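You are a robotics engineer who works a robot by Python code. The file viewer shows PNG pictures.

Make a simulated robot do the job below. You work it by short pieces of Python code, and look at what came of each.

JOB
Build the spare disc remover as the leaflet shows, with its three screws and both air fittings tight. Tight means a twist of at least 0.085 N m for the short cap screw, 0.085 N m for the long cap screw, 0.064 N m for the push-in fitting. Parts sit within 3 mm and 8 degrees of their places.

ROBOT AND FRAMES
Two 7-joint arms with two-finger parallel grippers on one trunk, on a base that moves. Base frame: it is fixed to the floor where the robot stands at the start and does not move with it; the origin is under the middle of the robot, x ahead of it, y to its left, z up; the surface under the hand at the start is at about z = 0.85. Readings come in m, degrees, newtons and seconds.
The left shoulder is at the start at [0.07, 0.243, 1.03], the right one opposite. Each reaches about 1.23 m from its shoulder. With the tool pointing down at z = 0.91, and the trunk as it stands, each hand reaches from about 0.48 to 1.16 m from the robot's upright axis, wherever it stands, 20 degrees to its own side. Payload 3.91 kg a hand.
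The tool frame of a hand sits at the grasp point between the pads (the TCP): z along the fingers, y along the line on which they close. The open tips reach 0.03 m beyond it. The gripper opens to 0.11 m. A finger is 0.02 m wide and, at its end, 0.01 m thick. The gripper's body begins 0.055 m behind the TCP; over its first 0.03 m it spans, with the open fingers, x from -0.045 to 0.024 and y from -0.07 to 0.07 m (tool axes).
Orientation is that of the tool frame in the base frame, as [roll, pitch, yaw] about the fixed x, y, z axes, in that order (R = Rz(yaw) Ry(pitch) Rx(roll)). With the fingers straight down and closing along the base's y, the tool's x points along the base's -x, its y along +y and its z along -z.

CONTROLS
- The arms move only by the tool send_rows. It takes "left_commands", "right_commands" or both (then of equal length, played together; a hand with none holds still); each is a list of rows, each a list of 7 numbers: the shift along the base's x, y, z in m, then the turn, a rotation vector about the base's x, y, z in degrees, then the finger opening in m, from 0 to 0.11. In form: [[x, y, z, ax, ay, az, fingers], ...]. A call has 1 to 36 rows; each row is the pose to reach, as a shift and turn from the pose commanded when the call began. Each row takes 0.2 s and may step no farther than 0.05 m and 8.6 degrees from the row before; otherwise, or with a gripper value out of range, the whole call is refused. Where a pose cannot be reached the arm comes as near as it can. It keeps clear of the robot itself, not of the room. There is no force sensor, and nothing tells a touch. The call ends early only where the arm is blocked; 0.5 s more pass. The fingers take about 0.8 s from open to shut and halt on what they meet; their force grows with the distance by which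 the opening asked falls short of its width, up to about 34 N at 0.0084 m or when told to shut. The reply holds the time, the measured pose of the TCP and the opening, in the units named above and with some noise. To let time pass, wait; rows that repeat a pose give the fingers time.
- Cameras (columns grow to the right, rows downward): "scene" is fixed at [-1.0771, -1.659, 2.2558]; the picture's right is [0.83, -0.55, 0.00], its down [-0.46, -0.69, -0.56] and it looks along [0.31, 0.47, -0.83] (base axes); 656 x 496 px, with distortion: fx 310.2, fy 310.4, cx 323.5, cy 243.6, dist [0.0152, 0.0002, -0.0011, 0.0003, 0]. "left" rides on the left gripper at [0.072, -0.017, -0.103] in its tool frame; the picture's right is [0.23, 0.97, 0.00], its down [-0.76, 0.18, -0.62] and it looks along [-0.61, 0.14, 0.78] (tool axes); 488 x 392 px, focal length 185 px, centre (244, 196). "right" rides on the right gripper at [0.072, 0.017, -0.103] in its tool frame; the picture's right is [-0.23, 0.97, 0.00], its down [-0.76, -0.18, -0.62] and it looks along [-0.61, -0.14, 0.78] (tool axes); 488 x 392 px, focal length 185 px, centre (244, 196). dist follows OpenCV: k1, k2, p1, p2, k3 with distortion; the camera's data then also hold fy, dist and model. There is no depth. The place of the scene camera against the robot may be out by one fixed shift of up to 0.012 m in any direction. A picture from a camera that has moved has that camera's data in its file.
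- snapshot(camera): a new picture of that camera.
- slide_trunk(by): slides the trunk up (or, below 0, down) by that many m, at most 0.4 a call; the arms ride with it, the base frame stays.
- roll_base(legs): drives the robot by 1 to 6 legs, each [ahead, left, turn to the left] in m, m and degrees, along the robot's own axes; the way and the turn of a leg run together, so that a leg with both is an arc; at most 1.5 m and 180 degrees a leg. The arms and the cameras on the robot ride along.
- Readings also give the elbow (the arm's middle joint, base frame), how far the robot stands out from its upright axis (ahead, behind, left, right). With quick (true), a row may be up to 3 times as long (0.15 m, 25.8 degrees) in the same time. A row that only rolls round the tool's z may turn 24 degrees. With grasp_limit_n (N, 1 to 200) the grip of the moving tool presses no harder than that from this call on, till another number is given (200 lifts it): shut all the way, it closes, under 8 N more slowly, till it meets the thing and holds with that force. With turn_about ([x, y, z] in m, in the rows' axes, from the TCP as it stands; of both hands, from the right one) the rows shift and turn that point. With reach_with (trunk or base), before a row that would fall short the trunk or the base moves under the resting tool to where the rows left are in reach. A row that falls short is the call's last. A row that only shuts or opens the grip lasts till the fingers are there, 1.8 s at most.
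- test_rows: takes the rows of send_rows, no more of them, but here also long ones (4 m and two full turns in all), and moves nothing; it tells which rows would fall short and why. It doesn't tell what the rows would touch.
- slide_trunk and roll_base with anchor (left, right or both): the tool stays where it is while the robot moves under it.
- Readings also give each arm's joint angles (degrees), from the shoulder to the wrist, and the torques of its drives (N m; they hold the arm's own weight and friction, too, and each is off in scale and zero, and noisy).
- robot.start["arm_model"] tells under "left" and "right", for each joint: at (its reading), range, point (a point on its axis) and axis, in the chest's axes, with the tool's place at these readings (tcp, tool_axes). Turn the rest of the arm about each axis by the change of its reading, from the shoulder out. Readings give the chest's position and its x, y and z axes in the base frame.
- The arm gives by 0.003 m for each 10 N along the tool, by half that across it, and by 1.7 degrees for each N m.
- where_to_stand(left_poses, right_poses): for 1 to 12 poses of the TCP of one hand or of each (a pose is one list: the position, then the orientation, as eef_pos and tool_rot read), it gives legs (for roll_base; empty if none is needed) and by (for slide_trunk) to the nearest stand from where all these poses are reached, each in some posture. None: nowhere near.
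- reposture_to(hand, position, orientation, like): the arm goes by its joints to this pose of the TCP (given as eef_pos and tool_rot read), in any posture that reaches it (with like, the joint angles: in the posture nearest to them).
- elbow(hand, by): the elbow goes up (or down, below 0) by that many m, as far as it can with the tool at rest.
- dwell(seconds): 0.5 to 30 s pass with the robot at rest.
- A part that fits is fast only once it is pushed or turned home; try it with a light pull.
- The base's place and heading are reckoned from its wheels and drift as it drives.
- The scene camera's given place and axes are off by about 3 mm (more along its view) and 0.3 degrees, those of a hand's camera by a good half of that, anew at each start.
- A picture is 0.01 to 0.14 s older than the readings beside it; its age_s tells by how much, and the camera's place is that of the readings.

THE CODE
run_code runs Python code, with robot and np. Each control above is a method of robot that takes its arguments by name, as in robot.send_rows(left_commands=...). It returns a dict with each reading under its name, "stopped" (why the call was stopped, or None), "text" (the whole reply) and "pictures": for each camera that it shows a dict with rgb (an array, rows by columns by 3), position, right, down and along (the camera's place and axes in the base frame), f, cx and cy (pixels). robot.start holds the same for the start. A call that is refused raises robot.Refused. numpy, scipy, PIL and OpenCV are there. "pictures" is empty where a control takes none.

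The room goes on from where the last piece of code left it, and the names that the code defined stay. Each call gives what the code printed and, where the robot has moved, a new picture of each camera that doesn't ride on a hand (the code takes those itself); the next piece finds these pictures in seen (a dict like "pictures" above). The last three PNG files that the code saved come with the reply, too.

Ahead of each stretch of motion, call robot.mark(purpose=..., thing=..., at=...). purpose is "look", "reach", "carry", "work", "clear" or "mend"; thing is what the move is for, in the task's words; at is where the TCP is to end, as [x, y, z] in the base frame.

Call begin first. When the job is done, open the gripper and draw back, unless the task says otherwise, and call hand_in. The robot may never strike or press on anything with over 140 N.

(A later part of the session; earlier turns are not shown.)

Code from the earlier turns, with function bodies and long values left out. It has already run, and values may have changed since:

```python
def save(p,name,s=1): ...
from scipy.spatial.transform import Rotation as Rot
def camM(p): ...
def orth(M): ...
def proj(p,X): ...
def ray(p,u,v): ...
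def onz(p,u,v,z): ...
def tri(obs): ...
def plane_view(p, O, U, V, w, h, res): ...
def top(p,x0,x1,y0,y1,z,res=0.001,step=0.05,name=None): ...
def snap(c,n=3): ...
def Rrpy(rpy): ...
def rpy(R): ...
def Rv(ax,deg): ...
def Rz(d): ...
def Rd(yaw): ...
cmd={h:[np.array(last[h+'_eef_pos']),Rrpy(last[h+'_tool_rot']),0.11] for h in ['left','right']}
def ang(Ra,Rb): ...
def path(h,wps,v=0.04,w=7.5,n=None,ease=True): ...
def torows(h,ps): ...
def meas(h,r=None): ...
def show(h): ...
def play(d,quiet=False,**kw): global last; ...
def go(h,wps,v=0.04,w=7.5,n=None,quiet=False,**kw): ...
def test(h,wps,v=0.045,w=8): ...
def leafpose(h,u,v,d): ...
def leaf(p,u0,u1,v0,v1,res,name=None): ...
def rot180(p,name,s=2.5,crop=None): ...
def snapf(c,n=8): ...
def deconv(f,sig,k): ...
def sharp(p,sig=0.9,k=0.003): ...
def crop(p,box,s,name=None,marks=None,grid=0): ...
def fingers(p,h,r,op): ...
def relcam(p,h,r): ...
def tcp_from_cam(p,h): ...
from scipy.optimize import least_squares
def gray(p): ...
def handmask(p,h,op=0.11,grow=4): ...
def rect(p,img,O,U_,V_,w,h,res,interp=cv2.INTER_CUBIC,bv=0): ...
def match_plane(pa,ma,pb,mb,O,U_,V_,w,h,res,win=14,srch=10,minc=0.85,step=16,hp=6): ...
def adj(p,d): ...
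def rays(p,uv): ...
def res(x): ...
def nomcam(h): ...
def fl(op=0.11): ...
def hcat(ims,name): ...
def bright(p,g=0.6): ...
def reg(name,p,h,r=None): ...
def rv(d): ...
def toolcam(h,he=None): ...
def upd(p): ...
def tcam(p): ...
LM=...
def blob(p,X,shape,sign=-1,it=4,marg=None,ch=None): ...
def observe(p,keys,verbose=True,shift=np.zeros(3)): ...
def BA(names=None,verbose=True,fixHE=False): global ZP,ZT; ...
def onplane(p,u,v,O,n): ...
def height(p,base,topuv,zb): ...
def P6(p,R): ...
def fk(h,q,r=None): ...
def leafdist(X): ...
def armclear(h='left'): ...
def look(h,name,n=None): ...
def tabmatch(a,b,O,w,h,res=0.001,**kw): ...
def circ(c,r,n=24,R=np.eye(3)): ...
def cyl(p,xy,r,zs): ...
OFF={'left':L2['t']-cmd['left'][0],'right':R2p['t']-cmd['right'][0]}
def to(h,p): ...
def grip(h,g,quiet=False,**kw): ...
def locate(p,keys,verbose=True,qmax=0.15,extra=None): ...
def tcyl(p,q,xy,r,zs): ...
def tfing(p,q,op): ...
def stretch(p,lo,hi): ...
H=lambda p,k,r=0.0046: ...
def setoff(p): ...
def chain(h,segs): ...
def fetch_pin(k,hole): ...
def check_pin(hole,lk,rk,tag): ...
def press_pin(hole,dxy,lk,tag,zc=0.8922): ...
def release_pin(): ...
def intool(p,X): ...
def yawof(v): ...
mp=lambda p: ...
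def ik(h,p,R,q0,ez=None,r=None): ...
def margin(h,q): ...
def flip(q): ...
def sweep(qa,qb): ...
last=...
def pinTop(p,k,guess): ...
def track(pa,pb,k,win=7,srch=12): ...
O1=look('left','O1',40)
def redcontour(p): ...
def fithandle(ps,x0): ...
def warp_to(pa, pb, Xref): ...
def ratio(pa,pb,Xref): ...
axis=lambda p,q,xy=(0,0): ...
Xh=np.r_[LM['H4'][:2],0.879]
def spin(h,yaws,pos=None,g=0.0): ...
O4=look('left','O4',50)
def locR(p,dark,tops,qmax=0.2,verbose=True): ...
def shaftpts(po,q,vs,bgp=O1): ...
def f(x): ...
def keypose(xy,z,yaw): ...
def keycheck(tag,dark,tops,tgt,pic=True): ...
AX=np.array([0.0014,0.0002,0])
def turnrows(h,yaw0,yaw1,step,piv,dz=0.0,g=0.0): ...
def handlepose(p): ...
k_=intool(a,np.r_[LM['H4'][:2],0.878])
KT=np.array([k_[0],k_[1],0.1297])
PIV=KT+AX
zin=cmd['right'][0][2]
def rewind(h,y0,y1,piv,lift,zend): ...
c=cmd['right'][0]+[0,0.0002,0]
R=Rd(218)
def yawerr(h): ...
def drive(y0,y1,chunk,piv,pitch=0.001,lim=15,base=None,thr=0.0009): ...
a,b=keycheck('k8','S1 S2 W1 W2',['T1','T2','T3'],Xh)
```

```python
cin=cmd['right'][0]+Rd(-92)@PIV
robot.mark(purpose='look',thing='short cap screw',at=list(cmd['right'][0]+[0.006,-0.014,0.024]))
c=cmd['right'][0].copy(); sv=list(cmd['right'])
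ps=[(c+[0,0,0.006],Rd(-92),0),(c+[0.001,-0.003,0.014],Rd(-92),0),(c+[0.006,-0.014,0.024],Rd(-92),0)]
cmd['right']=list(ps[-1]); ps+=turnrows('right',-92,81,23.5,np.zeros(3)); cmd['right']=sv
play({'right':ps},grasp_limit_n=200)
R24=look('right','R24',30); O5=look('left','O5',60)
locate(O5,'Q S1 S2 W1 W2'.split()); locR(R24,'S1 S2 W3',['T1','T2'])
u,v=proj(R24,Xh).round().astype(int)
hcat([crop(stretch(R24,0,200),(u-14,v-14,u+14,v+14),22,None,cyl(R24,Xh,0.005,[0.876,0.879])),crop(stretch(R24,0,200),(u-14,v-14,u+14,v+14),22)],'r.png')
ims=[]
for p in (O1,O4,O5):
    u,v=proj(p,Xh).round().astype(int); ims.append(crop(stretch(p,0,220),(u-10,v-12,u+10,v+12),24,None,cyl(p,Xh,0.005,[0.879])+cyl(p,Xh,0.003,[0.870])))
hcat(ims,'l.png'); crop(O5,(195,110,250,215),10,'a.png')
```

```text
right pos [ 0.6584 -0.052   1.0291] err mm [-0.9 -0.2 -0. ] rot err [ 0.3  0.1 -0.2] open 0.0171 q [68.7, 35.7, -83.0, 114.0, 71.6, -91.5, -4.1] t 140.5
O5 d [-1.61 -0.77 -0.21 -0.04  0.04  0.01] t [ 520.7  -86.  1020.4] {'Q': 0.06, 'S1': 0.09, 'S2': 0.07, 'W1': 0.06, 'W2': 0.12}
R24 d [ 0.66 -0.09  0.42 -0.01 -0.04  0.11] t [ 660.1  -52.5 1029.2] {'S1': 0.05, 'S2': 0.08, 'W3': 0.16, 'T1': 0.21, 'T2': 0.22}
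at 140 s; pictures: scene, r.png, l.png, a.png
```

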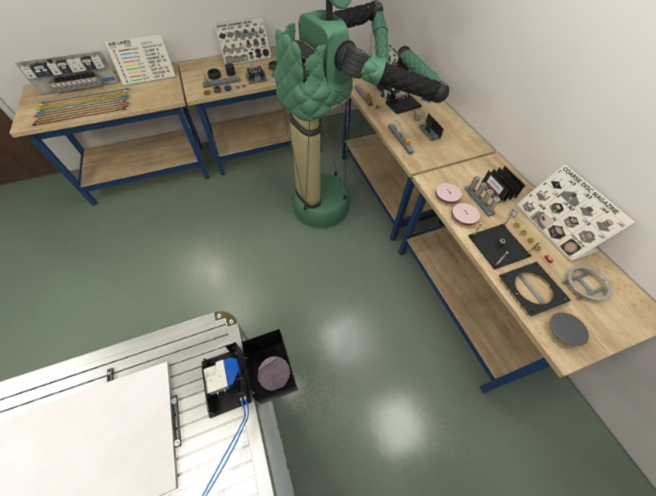

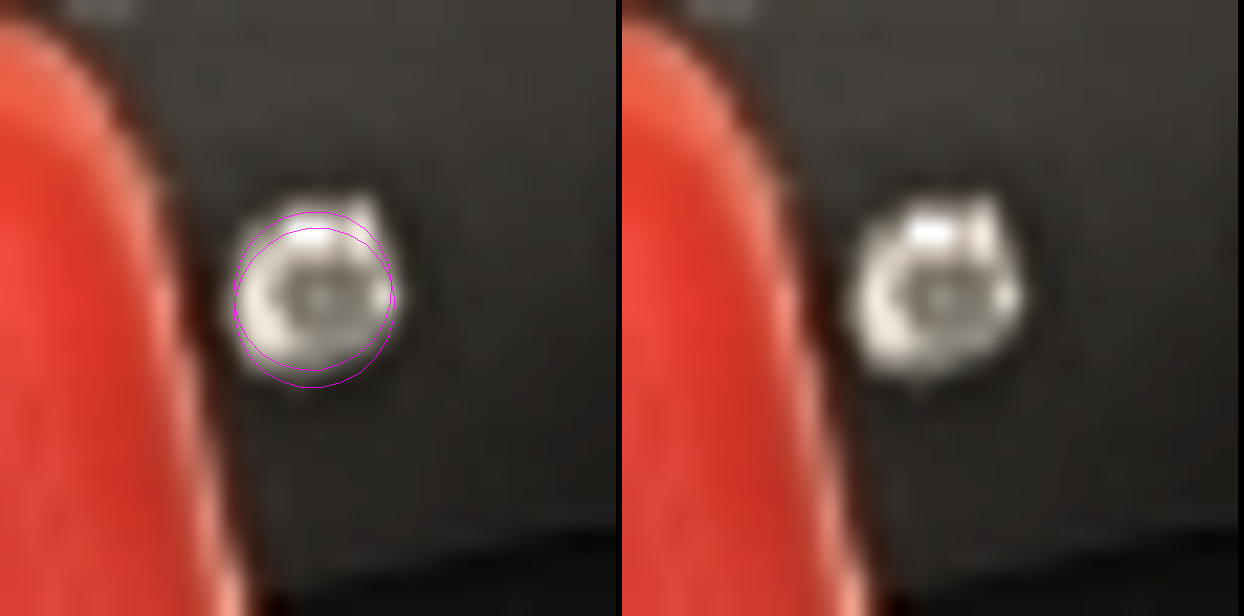

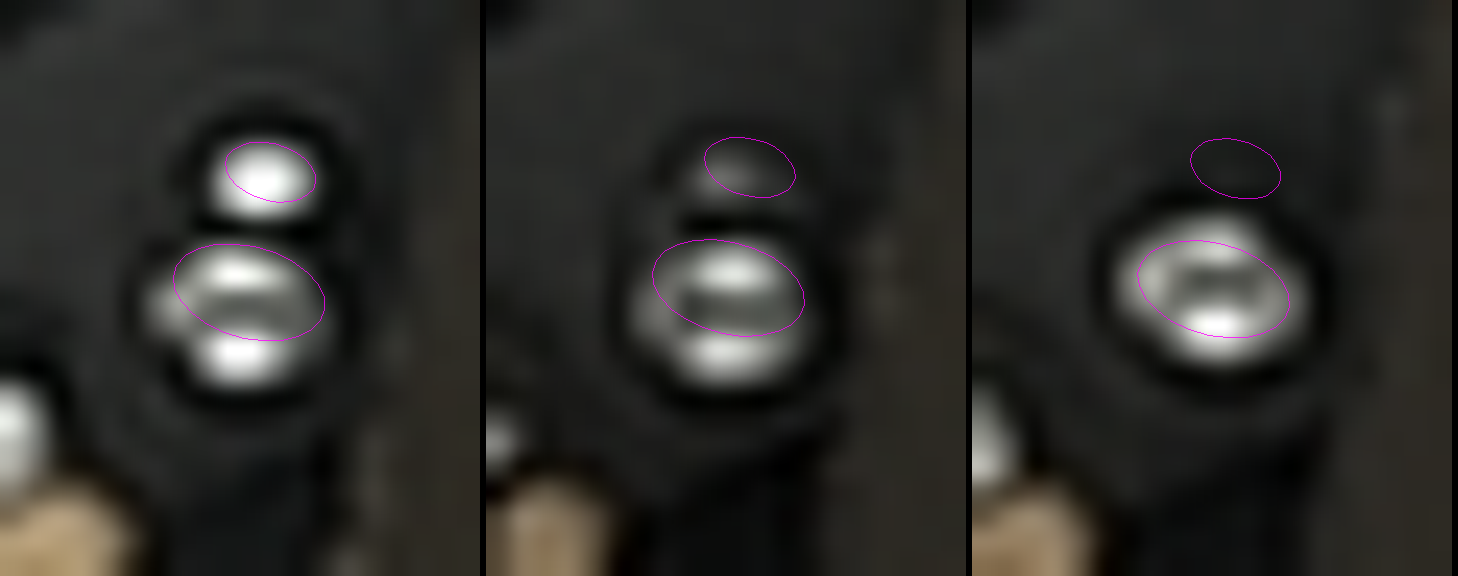

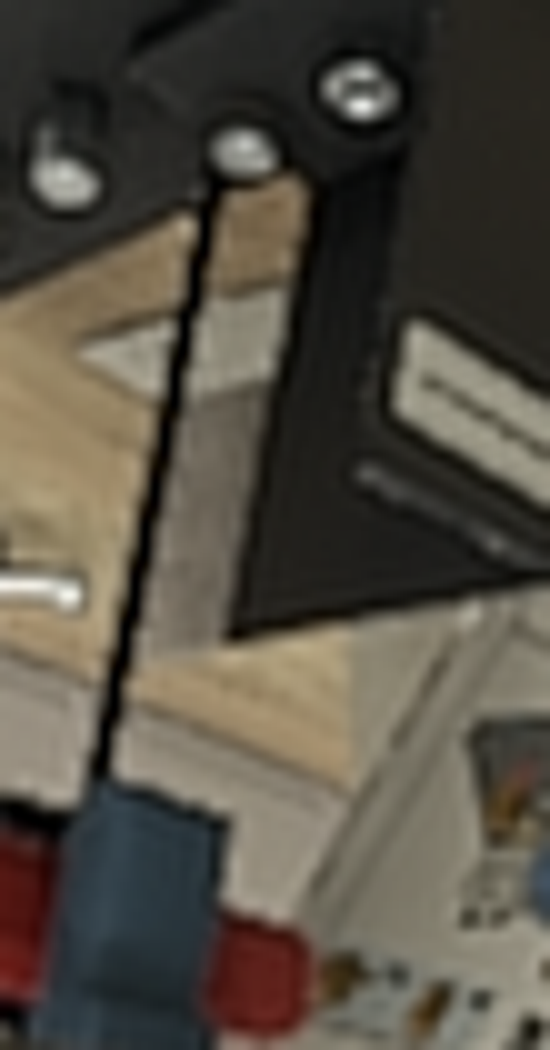

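```python
robot.mark(purpose='work',thing='short cap screw',at=[0.653,-0.035,1.005])
play({'right':turnrows('right',81,211,23.5,np.zeros(3))})
R25=look('right','R25',20); O6=look('left','O6',50)
locate(O6,'Q S1 S2 W1 W2'.split()); locR(R25,'S1 S2 W1',['T1','T2','T3'])
def fitkey(pairs):
    SP=[shaftpts(po,q,range(134,184)) for po,q in pairs]
    def f(x):
        r=[]
        for (po,q),sp in zip(pairs,SP):
            a=proj(po,q['t']+np.array([[x[0],x[1],18],[x[2],x[3],130]])/1000@q['R'].T)
            r.append(sp[:,0]-(a[0,0]+(sp[:,1]-a[0,1])*(a[1,0]-a[0,0])/(a[1,1]-a[0,1])))
        return np.concatenate(r)
    s=least_squares(f,np.zeros(4),loss='soft_l1',f_scale=0.2); print(np.round(s.x,2),np.std(s.fun)); return s.x
x=fitkey([(O5,R24),(O6,R25)]); print(setoff(R25),handlepose(R25))
hcat([crop(ratio(O1,po,Xh),(203,115,233,150),16,None,[proj(po,q['t']+q['R']@np.array([x[2]/1000,x[3]/1000,z])) for z in(0.125,0.13,0.135,0.14)],5) for po,q in((O5,R24),(O6,R25))],'l.png')
```

```text
right pos [ 0.6571 -0.0518  1.0303] err mm [-2.2  0.   1.2] rot err [ 0.3  0.1 -0.2] open 0.0171 q [77.6, 36.0, -93.7, 114.2, 75.9, -83.9, -131.6] t 142.0
O6 d [-1.41 -0.85 -0.29 -0.03  0.06  0.01] t [ 520.8  -85.9 1020.3] {'Q': 0.04, 'S1': 0.1, 'S2': 0.11, 'W1': 0.06, 'W2': 0.14}
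R25 d [ 2.06  1.   -0.   -0.   -0.04 -0.07] t [ 659.9  -50.8 1029.2] {'S1': 0.16, 'S2': 0.12, 'W1': 0.16, 'T1': 0.33, 'T2': 0.45, 'T3': 0.47}
[1.01 0.66 1.39 0.2 ] 0.08048090993823336
[0.6 1.1 0.1] [217.21 248.59 116.38 221.88]
at 142 s; pictures: scene, l.png
```

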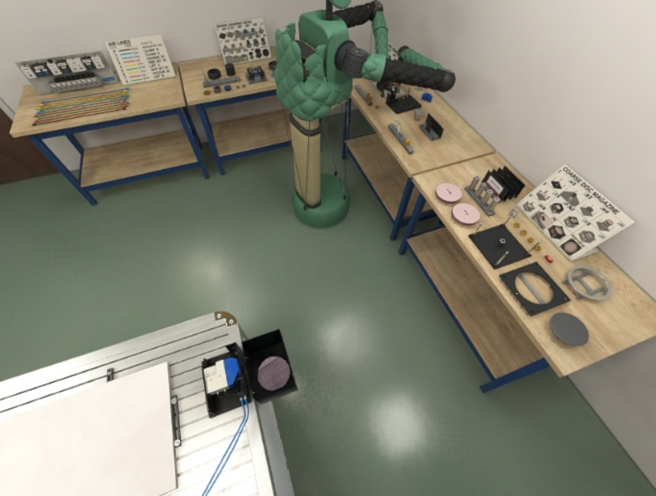

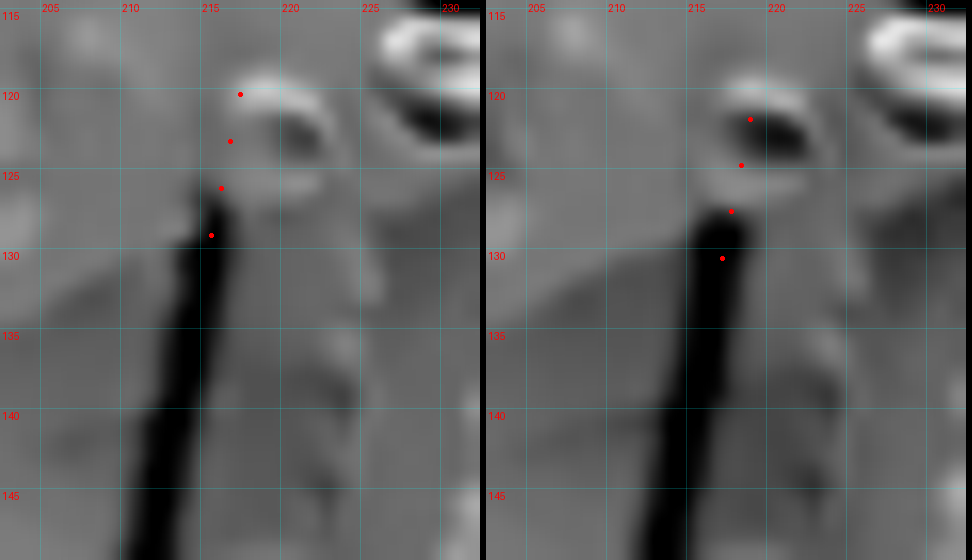

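```python
KT=np.array([0.00139,0.0002,0.128]); PIV=KT+AX
OFF['right']=np.array([0.0007,0.0016,0.0003])
e,R=keypose(LM['H4'],0.881,211)
play({'right':[(e+[0.002,-0.005,0.012],R,0),(e+[0,-0.001,0.004],R,0),(e,R,0)]},quiet=True)
a,b=keycheck('k9','S1 S2 W1',['T1','T2','T3'],Xh)
```

```text
tip - target [ 0.3 -0.1  1.3] off [ 1.5  0.6 -0.4] yaw err -0.12 open 0.0171 tq [46.09, 0.8, 14.87, 5.87, 0.19, 0.03, 0.5]
at 143 s; pictures: scene, l.png
```

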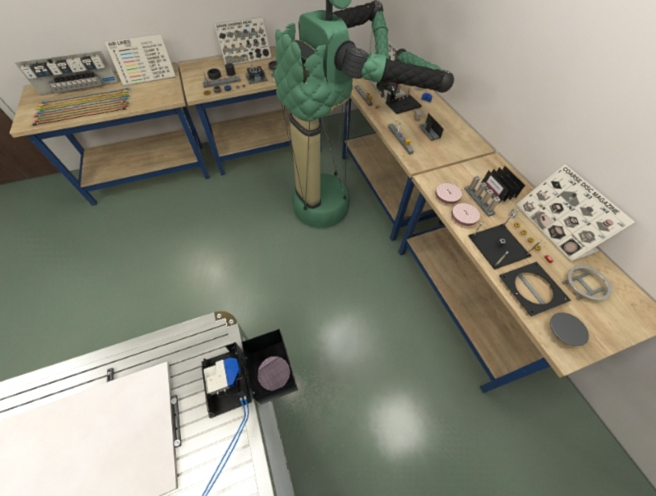

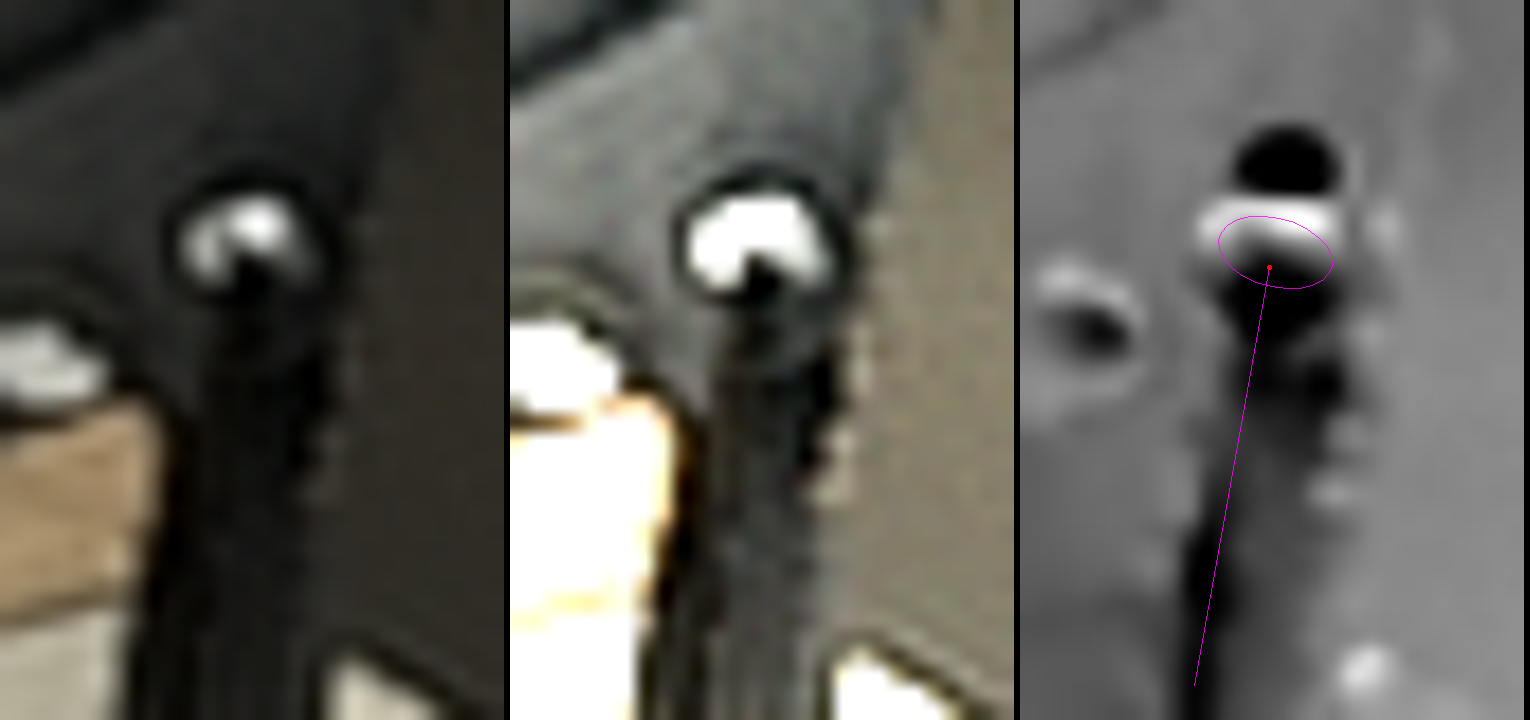

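```python
c=cmd['right'][0]+[-0.0002,0.0002,0]
play({'right':[(c-[0,0,0.003],R,0),(c-[0,0,0.0048],R,0)]},quiet=True)
a,b=keycheck('k10','S1 S2 W1',['T1','T2','T3'],Xh,pic=False)
yk=drive(211,-92,38,PIV,lim=18,base=0.0175)
a,b=keycheck('k11','S1 S2 W1 W2',['T1','T2','T3'],Xh); print(handlepose(a))
crop(a,(190,100,300,230),7,'r.png')
```

```text
tip - target [ 0.2 -0.1 -1. ] off [1.7 0.9 2.1] yaw err -0.15 open 0.0171 tq [42.34, 1.81, 12.41, 4.85, -0.02, 0.34, 0.4]
yaw 173 open 0.0172 yawerr 0.10 tq7 0.35 tq1 41.1 dz 2.9
yaw 135 open 0.0172 yawerr 0.20 tq7 0.33 tq1 44.1 dz 4.2
yaw 97 open 0.0172 yawerr 0.20 tq7 0.43 tq1 40.9 dz 2.0
yaw 59 open 0.0172 yawerr -0.00 tq7 0.25 tq1 40.5 dz 1.3
yaw 21 open 0.0172 yawerr 0.30 tq7 0.45 tq1 40.5 dz 2.3
yaw -17 open 0.0172 yawerr 0.20 tq7 0.36 tq1 40.6 dz 1.8
yaw -55 open 0.0172 yawerr 0.00 tq7 0.36 tq1 37.3 dz 2.1
yaw -92 open 0.0172 yawerr -0.10 tq7 0.47 tq1 36.8 dz 2.2
tip - target [-0.  -0.7 -1.5] off [-0.2  1.6  2.4] yaw err -0.01 open 0.0172 tq [36.77, 3.75, 9.07, 8.92, 0.68, 0.38, 0.47]
[220.31 248.36 116.38 221.88]
at 150 s; pictures: scene, l.png, r.png
```

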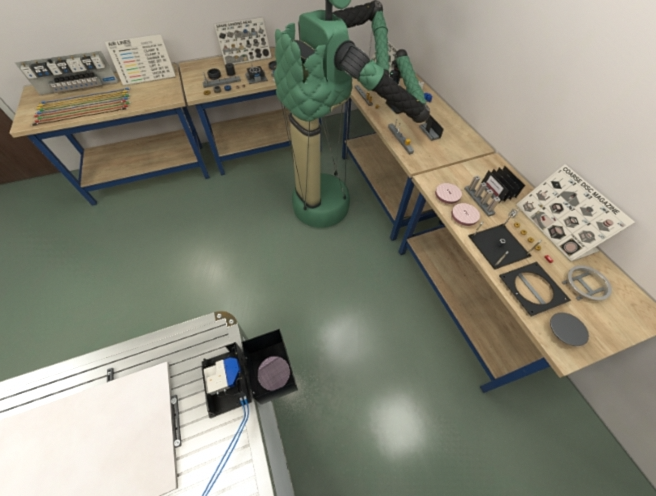

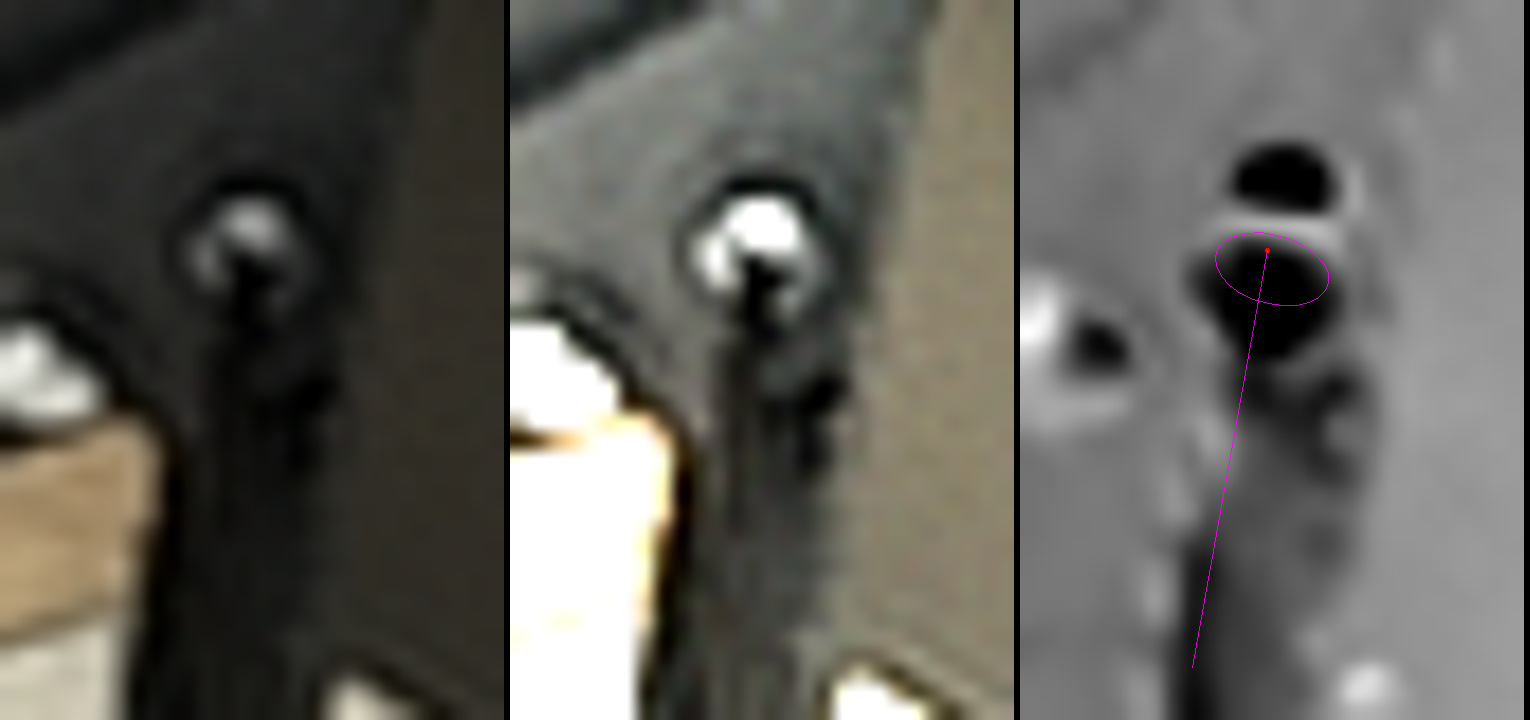

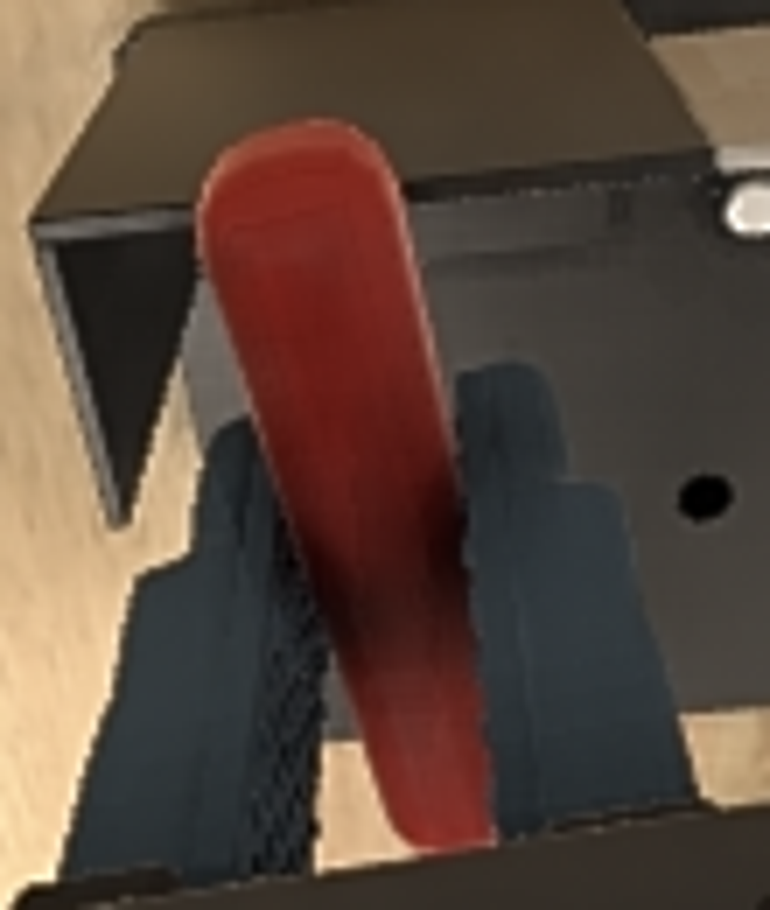

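```python
zin=cmd['right'][0][2]
play({'right':rewind('right',-92,241,PIV,0.008,zin+0.005)},quiet=True,grasp_limit_n=200)
a,b=keycheck('k12','S1 S2 W1',['T1','T2','T3'],Xh,pic=False)
d=(Xh-(a['t']+a['R']@KT)); d[2]=0; c=cmd['right'][0]+d*0.7; R=Rd(241)
play({'right':[(c-[0,0,0.003],R,0),(c-[0,0,0.0062],R,0)]},quiet=True)
a,b=keycheck('k13','S1 S2 W1',['T1','T2','T3'],Xh)
```

```text
tip - target [-0.4 -0.4  0.8] off [ 0.1  1.2 -0.2] yaw err -0.22 open 0.0172 tq [44.77, 1.94, 14.04, 5.73, 0.39, 0.28, 0.42]
tip - target [-0.3 -0.8  0.2] off [0.3 1.  5.3] yaw err -0.33 open 0.0172 tq [39.1, -0.81, 9.35, 3.33, 0.31, 0.67, 0.43]
at 155 s; pictures: scene, l.png
```

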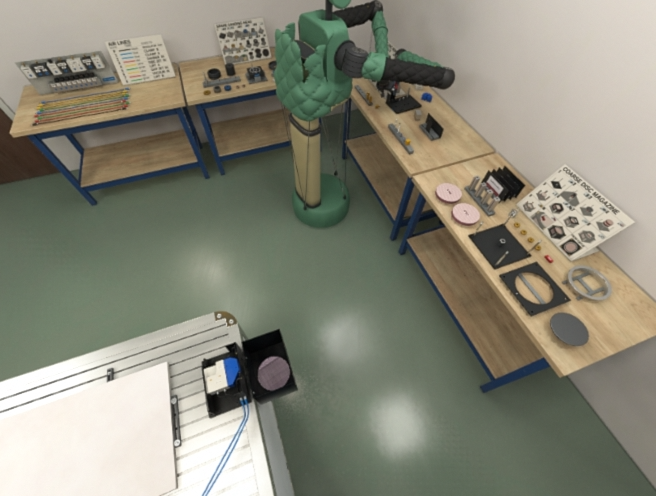

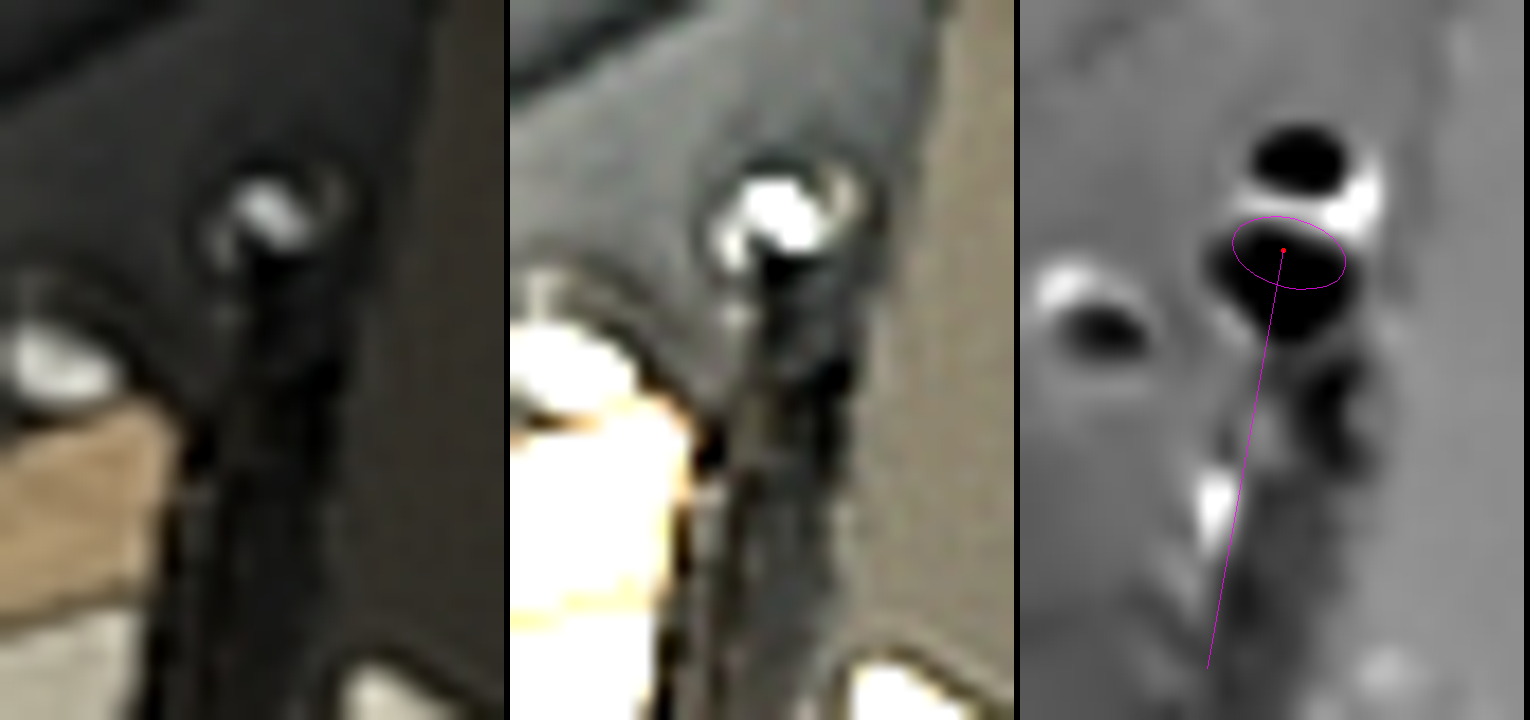

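```python
c=cmd['right'][0].copy(); sv=list(cmd['right'])
ps=[(c+[0,0,0.0068],R,0)]; cmd['right']=list(ps[-1]); ps+=turnrows('right',241,211,16,PIV); c2=ps[-1][0]+[0.0002,0.0004,0]
ps+=[(c2-[0,0,0.003],Rd(211),0),(c2-[0,0,0.0052],Rd(211),0)]; cmd['right']=sv
play({'right':ps},quiet=True)
a,b=keycheck('k14','S1 S2 W1',['T1','T2','T3'],Xh,pic=False)
if (a['t']+a['R']@KT)[2]<0.8783:
    yk=drive(211,-92,34,PIV,lim=18,base=0.0173)
    a,b=keycheck('k15','S1 S2 W1 W2',['T1','T2','T3'],Xh); print(handlepose(a))
    crop(a,(190,100,300,230),7,'r.png')
```

```text
tip - target [0.4 0.8 0.9] off [1.2 1.3 4.4] yaw err -0.39 open 0.0172 tq [37.44, -0.44, 8.69, 4.54, 0.35, 0.29, 0.35]
at 156 s; pictures: scene
```

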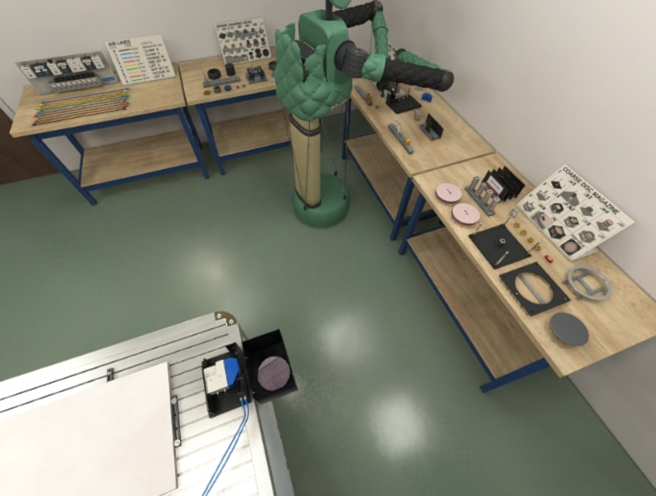

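```python
c=cmd['right'][0]+[-0.0002,-0.0008,0]; R=Rd(211)
play({'right':[(c+[0,0,0.0045],R,0),(c+[0,0,0.002],R,0),(c+[0,0,0.0005],R,0)]},quiet=True)
a,b=keycheck('k16','S1 S2 W1',['T1','T2','T3'],Xh)
```

```text
tip - target [0.5 0.9 1.1] off [1.1 2.  4.1] yaw err -0.43 open 0.0172 tq [39.76, 1.96, 9.6, 4.85, 0.47, 0.34, 0.58]
at 157 s; pictures: scene, l.png
```

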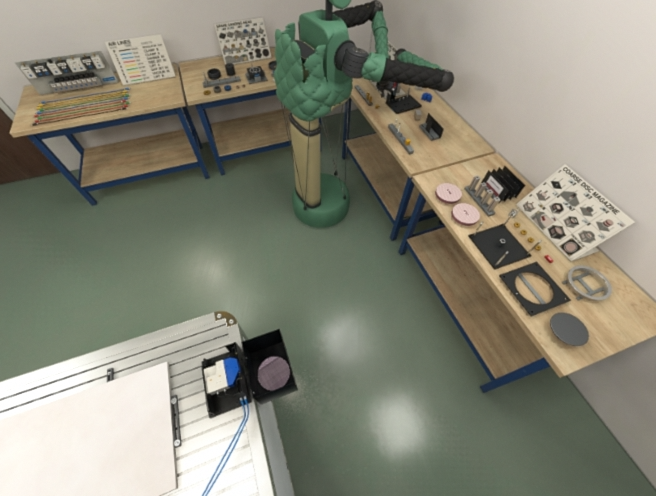

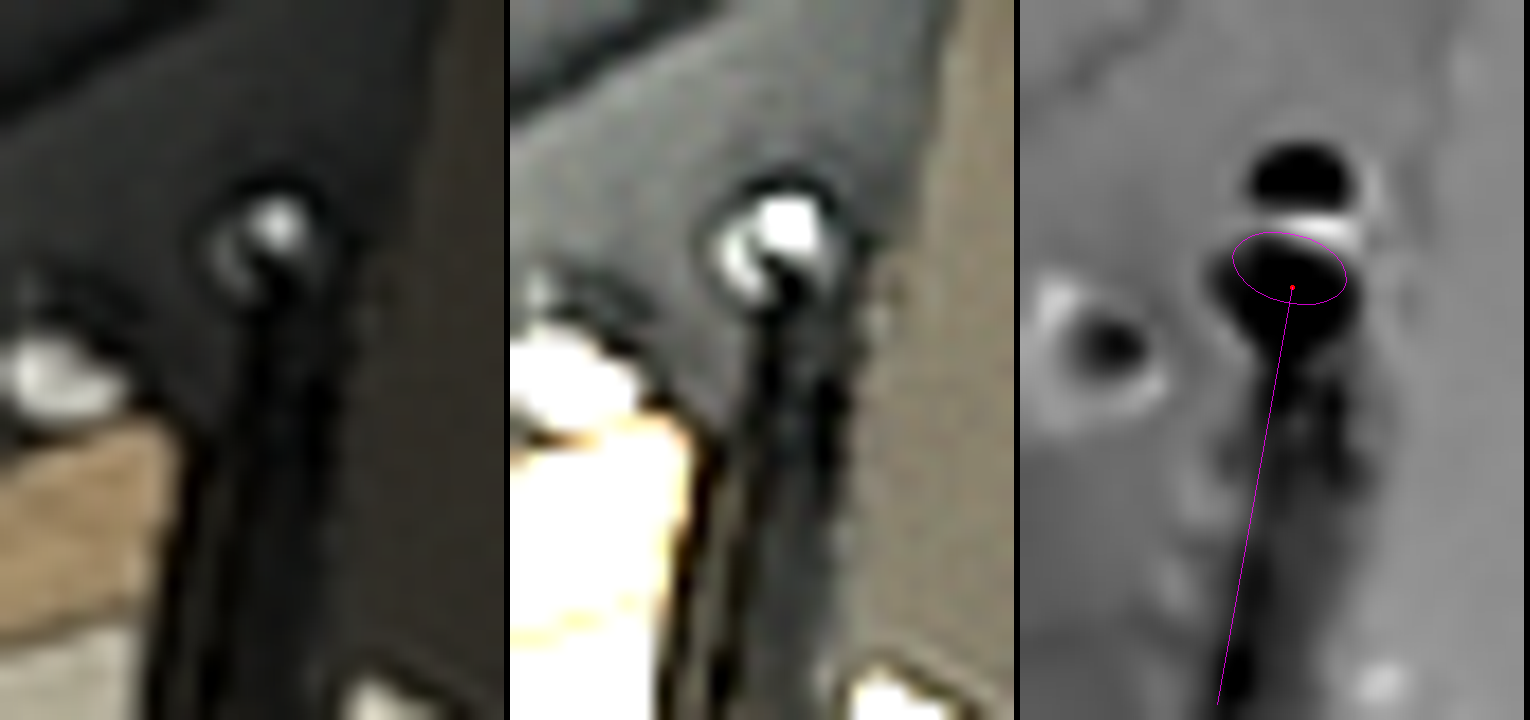

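```python
c=cmd['right'][0]+[-0.0001,-0.0001,0.0058]
play({'right':[(c,R,0)]},quiet=True)
a,b=keycheck('k17','S1 S2 W1',['T1','T2','T3'],Xh); print(handlepose(a))
```

```text
tip - target [1.  0.2 2.3] off [ 2.2  1.5 -0.5] yaw err -0.16 open 0.0172 tq [46.79, 1.43, 15.69, 6.71, 0.39, -0.03, 0.66]
[219.51 248.61 115.12 221.62]
at 157 s; pictures: scene, l.png
```

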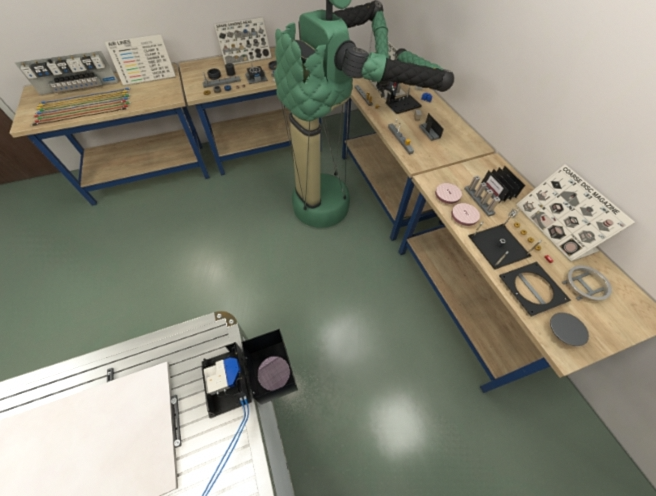

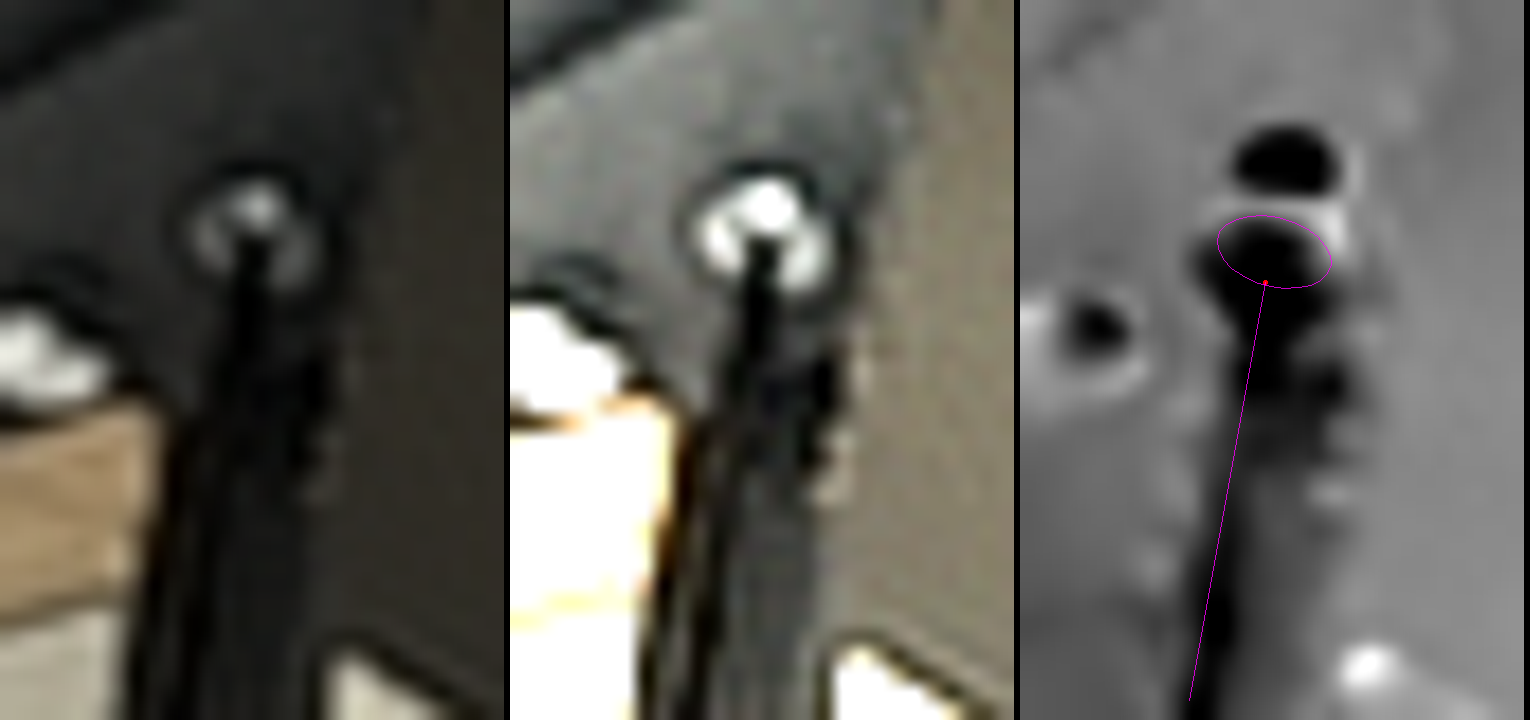

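```python
c=cmd['right'][0]+[-0.0009,-0.0004,0]
play({'right':[(c,R,0),(c-[0,0,0.0025],R,0),(c-[0,0,0.005],R,0)]},quiet=True)
a,b=keycheck('k18','S1 S2 W1',['T1','T2','T3'],Xh)
if (a['t']+a['R']@KT)[2]<0.8783:
    yk=drive(211,-92,34,PIV,lim=18,base=0.0173)
    a,b=keycheck('k19','S1 S2 W1 W2',['T1','T2','T3'],Xh); print(handlepose(a))
    crop(a,(190,100,300,230),7,'r.png')
```

```text
tip - target [-0.5 -0.7 -2. ] off [1.5 0.9 0.3] yaw err -0.07 open 0.0172 tq [44.83, 1.44, 14.59, 5.69, 0.55, 0.02, 0.49]
yaw 177 open 0.0176 yawerr 0.10 tq7 0.38 tq1 44.2 dz 1.7
yaw 143 open 0.0176 yawerr 0.20 tq7 0.51 tq1 43.8 dz 0.7
yaw 109 open 0.0176 yawerr 0.10 tq7 0.47 tq1 44.0 dz -0.1
yaw 75 open 0.0176 yawerr -0.10 tq7 0.28 tq1 43.7 dz 0.7
yaw 41 open 0.0176 yawerr 0.00 tq7 0.24 tq1 43.4 dz 0.4
yaw 7 open 0.0176 yawerr -0.10 tq7 0.35 tq1 42.5 dz 1.0
yaw -27 open 0.0176 yawerr 0.40 tq7 0.35 tq1 41.9 dz 0.8
yaw -61 open 0.0176 yawerr -0.00 tq7 0.58 tq1 41.6 dz 1.3
yaw -92 open 0.0176 yawerr -0.00 tq7 0.49 tq1 40.2 dz 1.1
tip - target [-0.5 -2.1 -2.3] off [0.2 1.1 0.8] yaw err 0.02 open 0.0176 tq [40.22, 3.12, 11.27, 10.15, 0.63, -0.01, 0.49]
[219.46 248.54 116.12 221.12]
at 166 s; pictures: scene, l.png, r.png
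```

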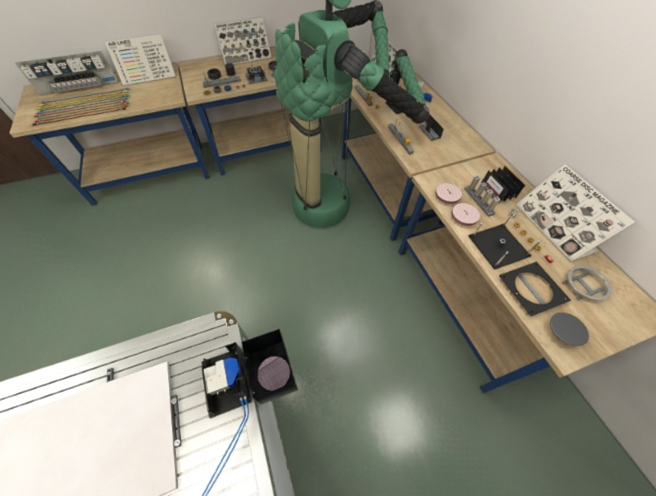

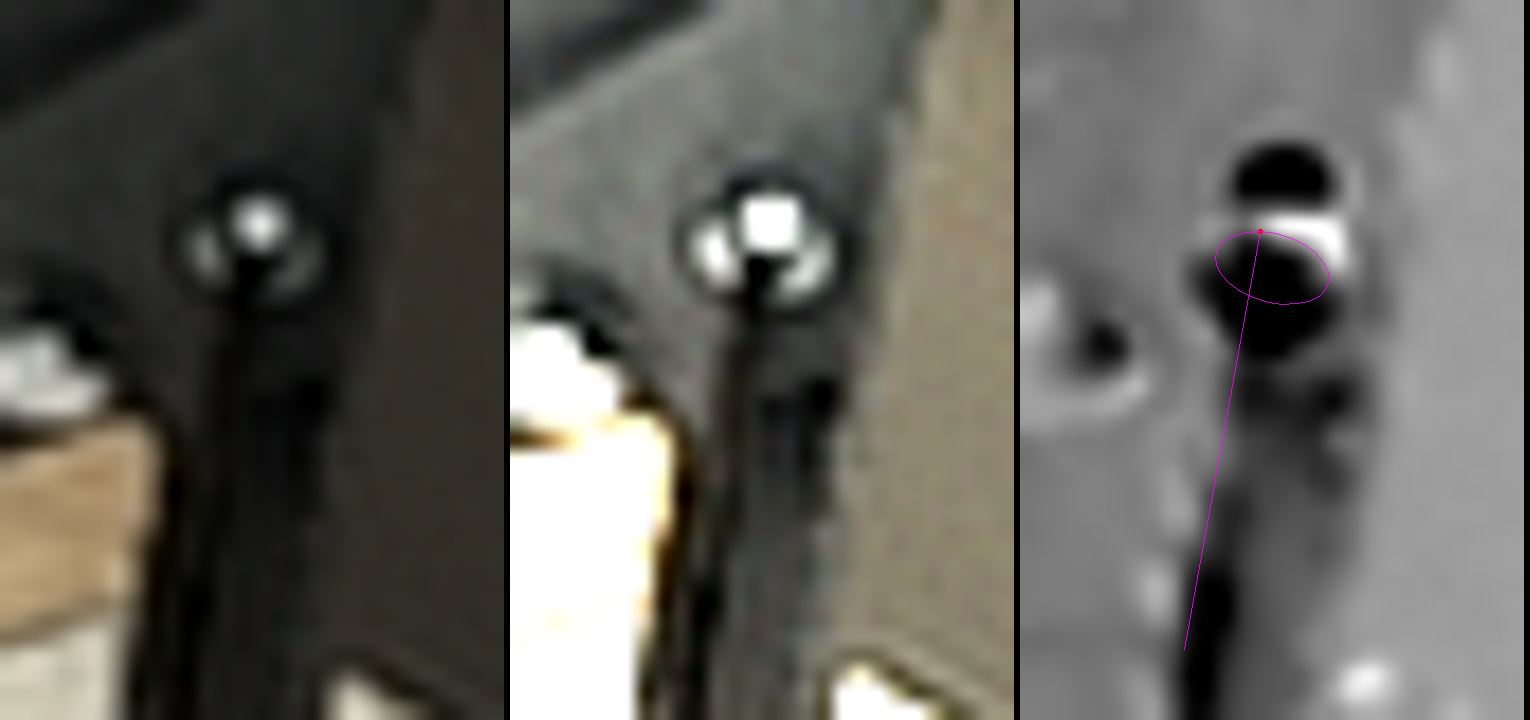

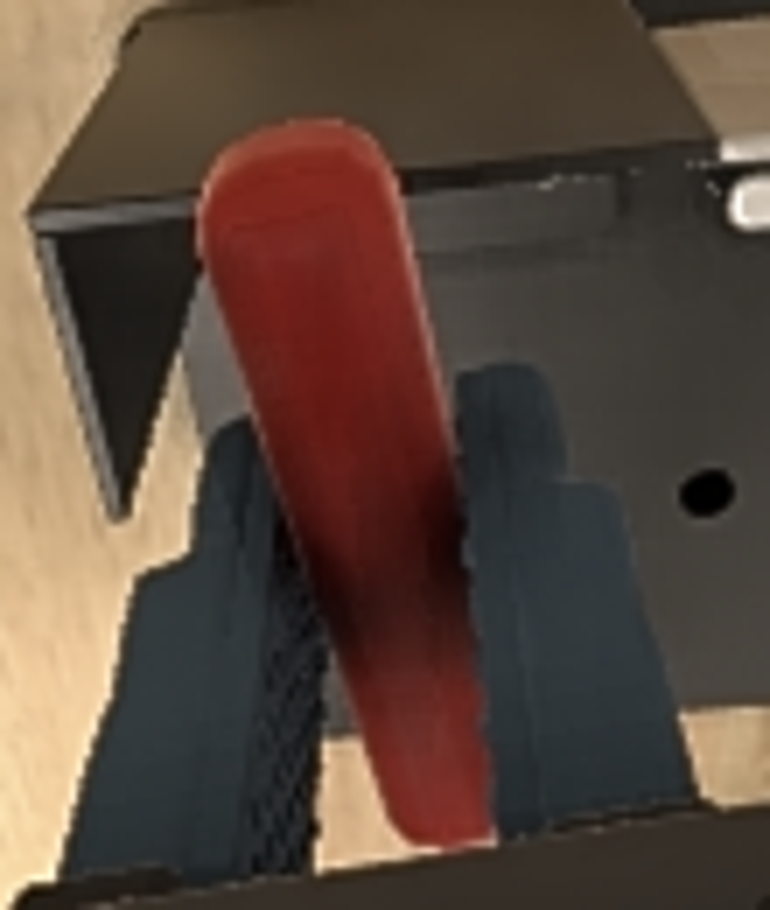

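```python
def restroke(tag,zeng,y0=-92,y1=211,over=0.0018):
    zin=cmd['right'][0][2]
    play({'right':rewind('right',y0,y1,PIV,0.007,zin+0.0058)},quiet=True,grasp_limit_n=200)
    a,b=keycheck(tag+'a','S1 S2 W1',['T1','T2','T3'],Xh,pic=False); R=Rd(y1)
    tip=a['t']+a['R']@KT; d=Xh+[0.0001,-0.0001,0]-tip; d[2]=0; c=cmd['right'][0]+d; dz=tip[2]-zeng
    play({'right':[(c,R,0),(c-[0,0,dz*0.6],R,0),(c-[0,0,dz+over],R,0)]},quiet=True)
    a,b=keycheck(tag+'b','S1 S2 W1',['T1','T2','T3'],Xh)
    return (a['t']+a['R']@KT)[2]
z=restroke('k20',0.8762)
if z<0.8775:
    yk=drive(211,-92,34,PIV,lim=18,base=0.0175)
    a,b=keycheck('k21','S1 S2 W1 W2',['T1','T2','T3'],Xh); print(handlepose(a))
    crop(a,(190,100,300,230),7,'r.png')
```

```text
tip - target [-0.4 -0.4  2.4] off [ 1.1  0.9 -0.4] yaw err -0.36 open 0.0171 tq [45.29, 1.48, 16.15, 6.49, 0.49, 0.18, 0.43]
tip - target [ 0.9 -0.4  0.5] off [0.8 1.9 4.7] yaw err -0.18 open 0.0171 tq [39.6, 1.07, 8.51, 5.0, 0.67, 0.32, 0.6]
at 171 s; pictures: scene, l.png
```

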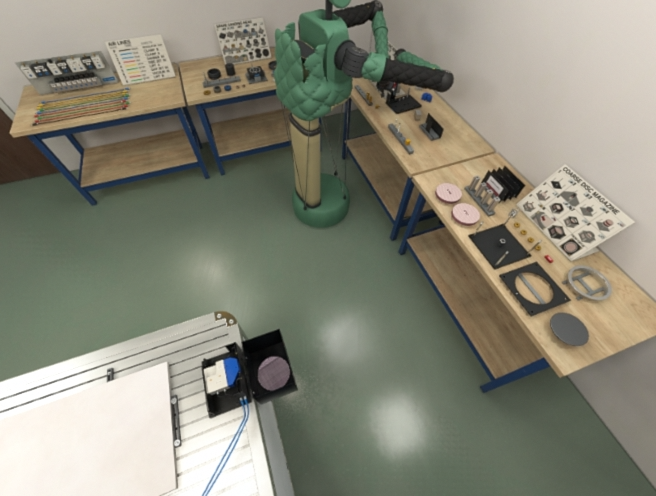

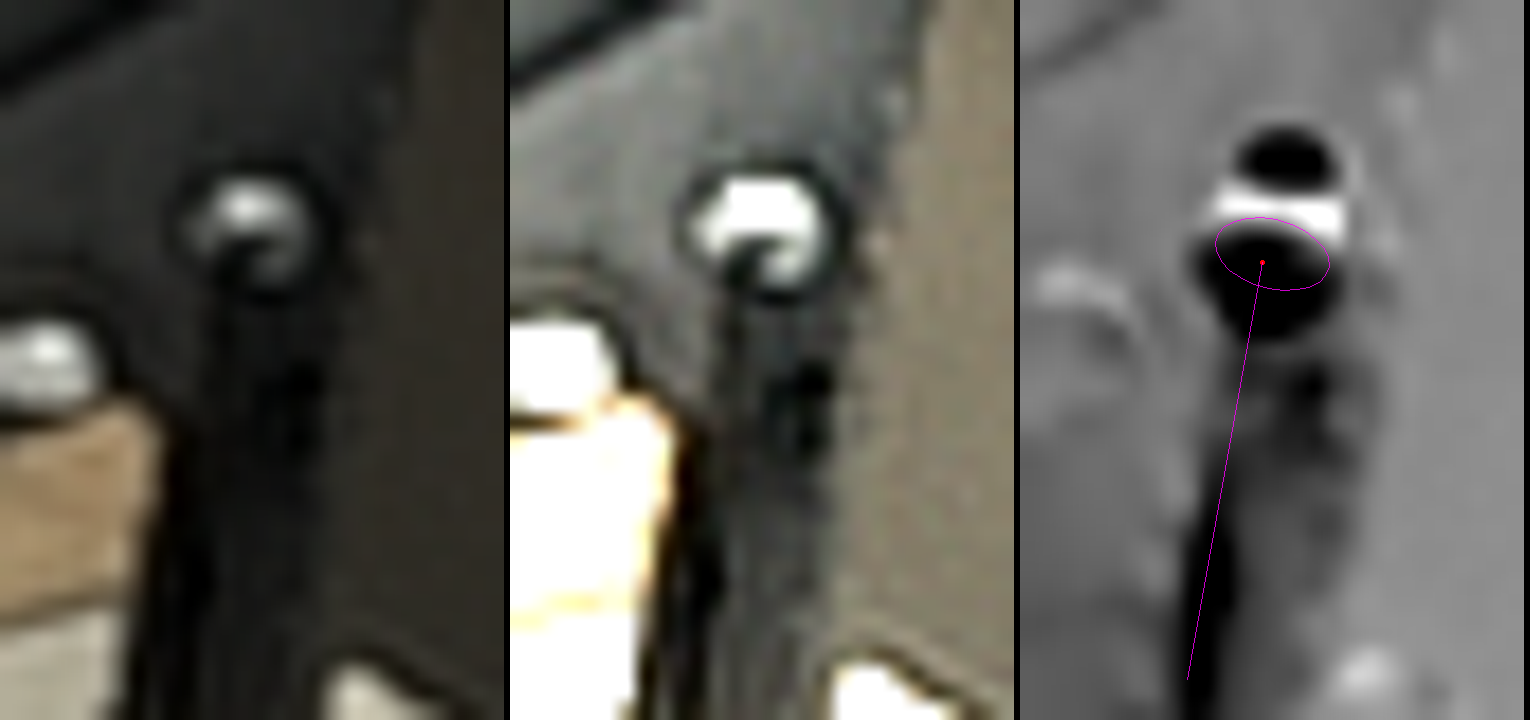

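```python
AIM=Xh+[-0.0004,-0.0006,0]
c=cmd['right'][0]+[-0.0005,-0.0005,0]; R=Rd(211)
play({'right':[(c+[0,0,0.006],R,0),(c+[0,0,0.006],R,0)]},quiet=True)
a,b=keycheck('k22','S1 S2 W1',['T1','T2','T3'],Xh,pic=False)
tip=a['t']+a['R']@KT; d=AIM-tip; d[2]=0; c=cmd['right'][0]+d*0.8; dz=tip[2]-0.8762
play({'right':[(c-[0,0,0.0005],R,0),(c-[0,0,0.002],R,0),(c-[0,0,0.0035],R,0),(c-[0,0,dz+0.001],R,0)]},quiet=True)
a,b=keycheck('k23','S1 S2 W1',['T1','T2','T3'],Xh)
```

```text
tip - target [-0.1 -0.9  0.6] off [ 1.1  1.6 -1.2] yaw err -0.15 open 0.0171 tq [44.6, 2.5, 14.58, 5.68, 0.57, -0.15, 0.37]
tip - target [-1.9 -0.8 -2.9] off [ 0.6  1.4 -0.2] yaw err -0.10 open 0.0171 tq [45.66, -0.12, 15.66, 5.63, 0.17, 0.17, 0.45]
at 172 s; pictures: scene, l.png
```

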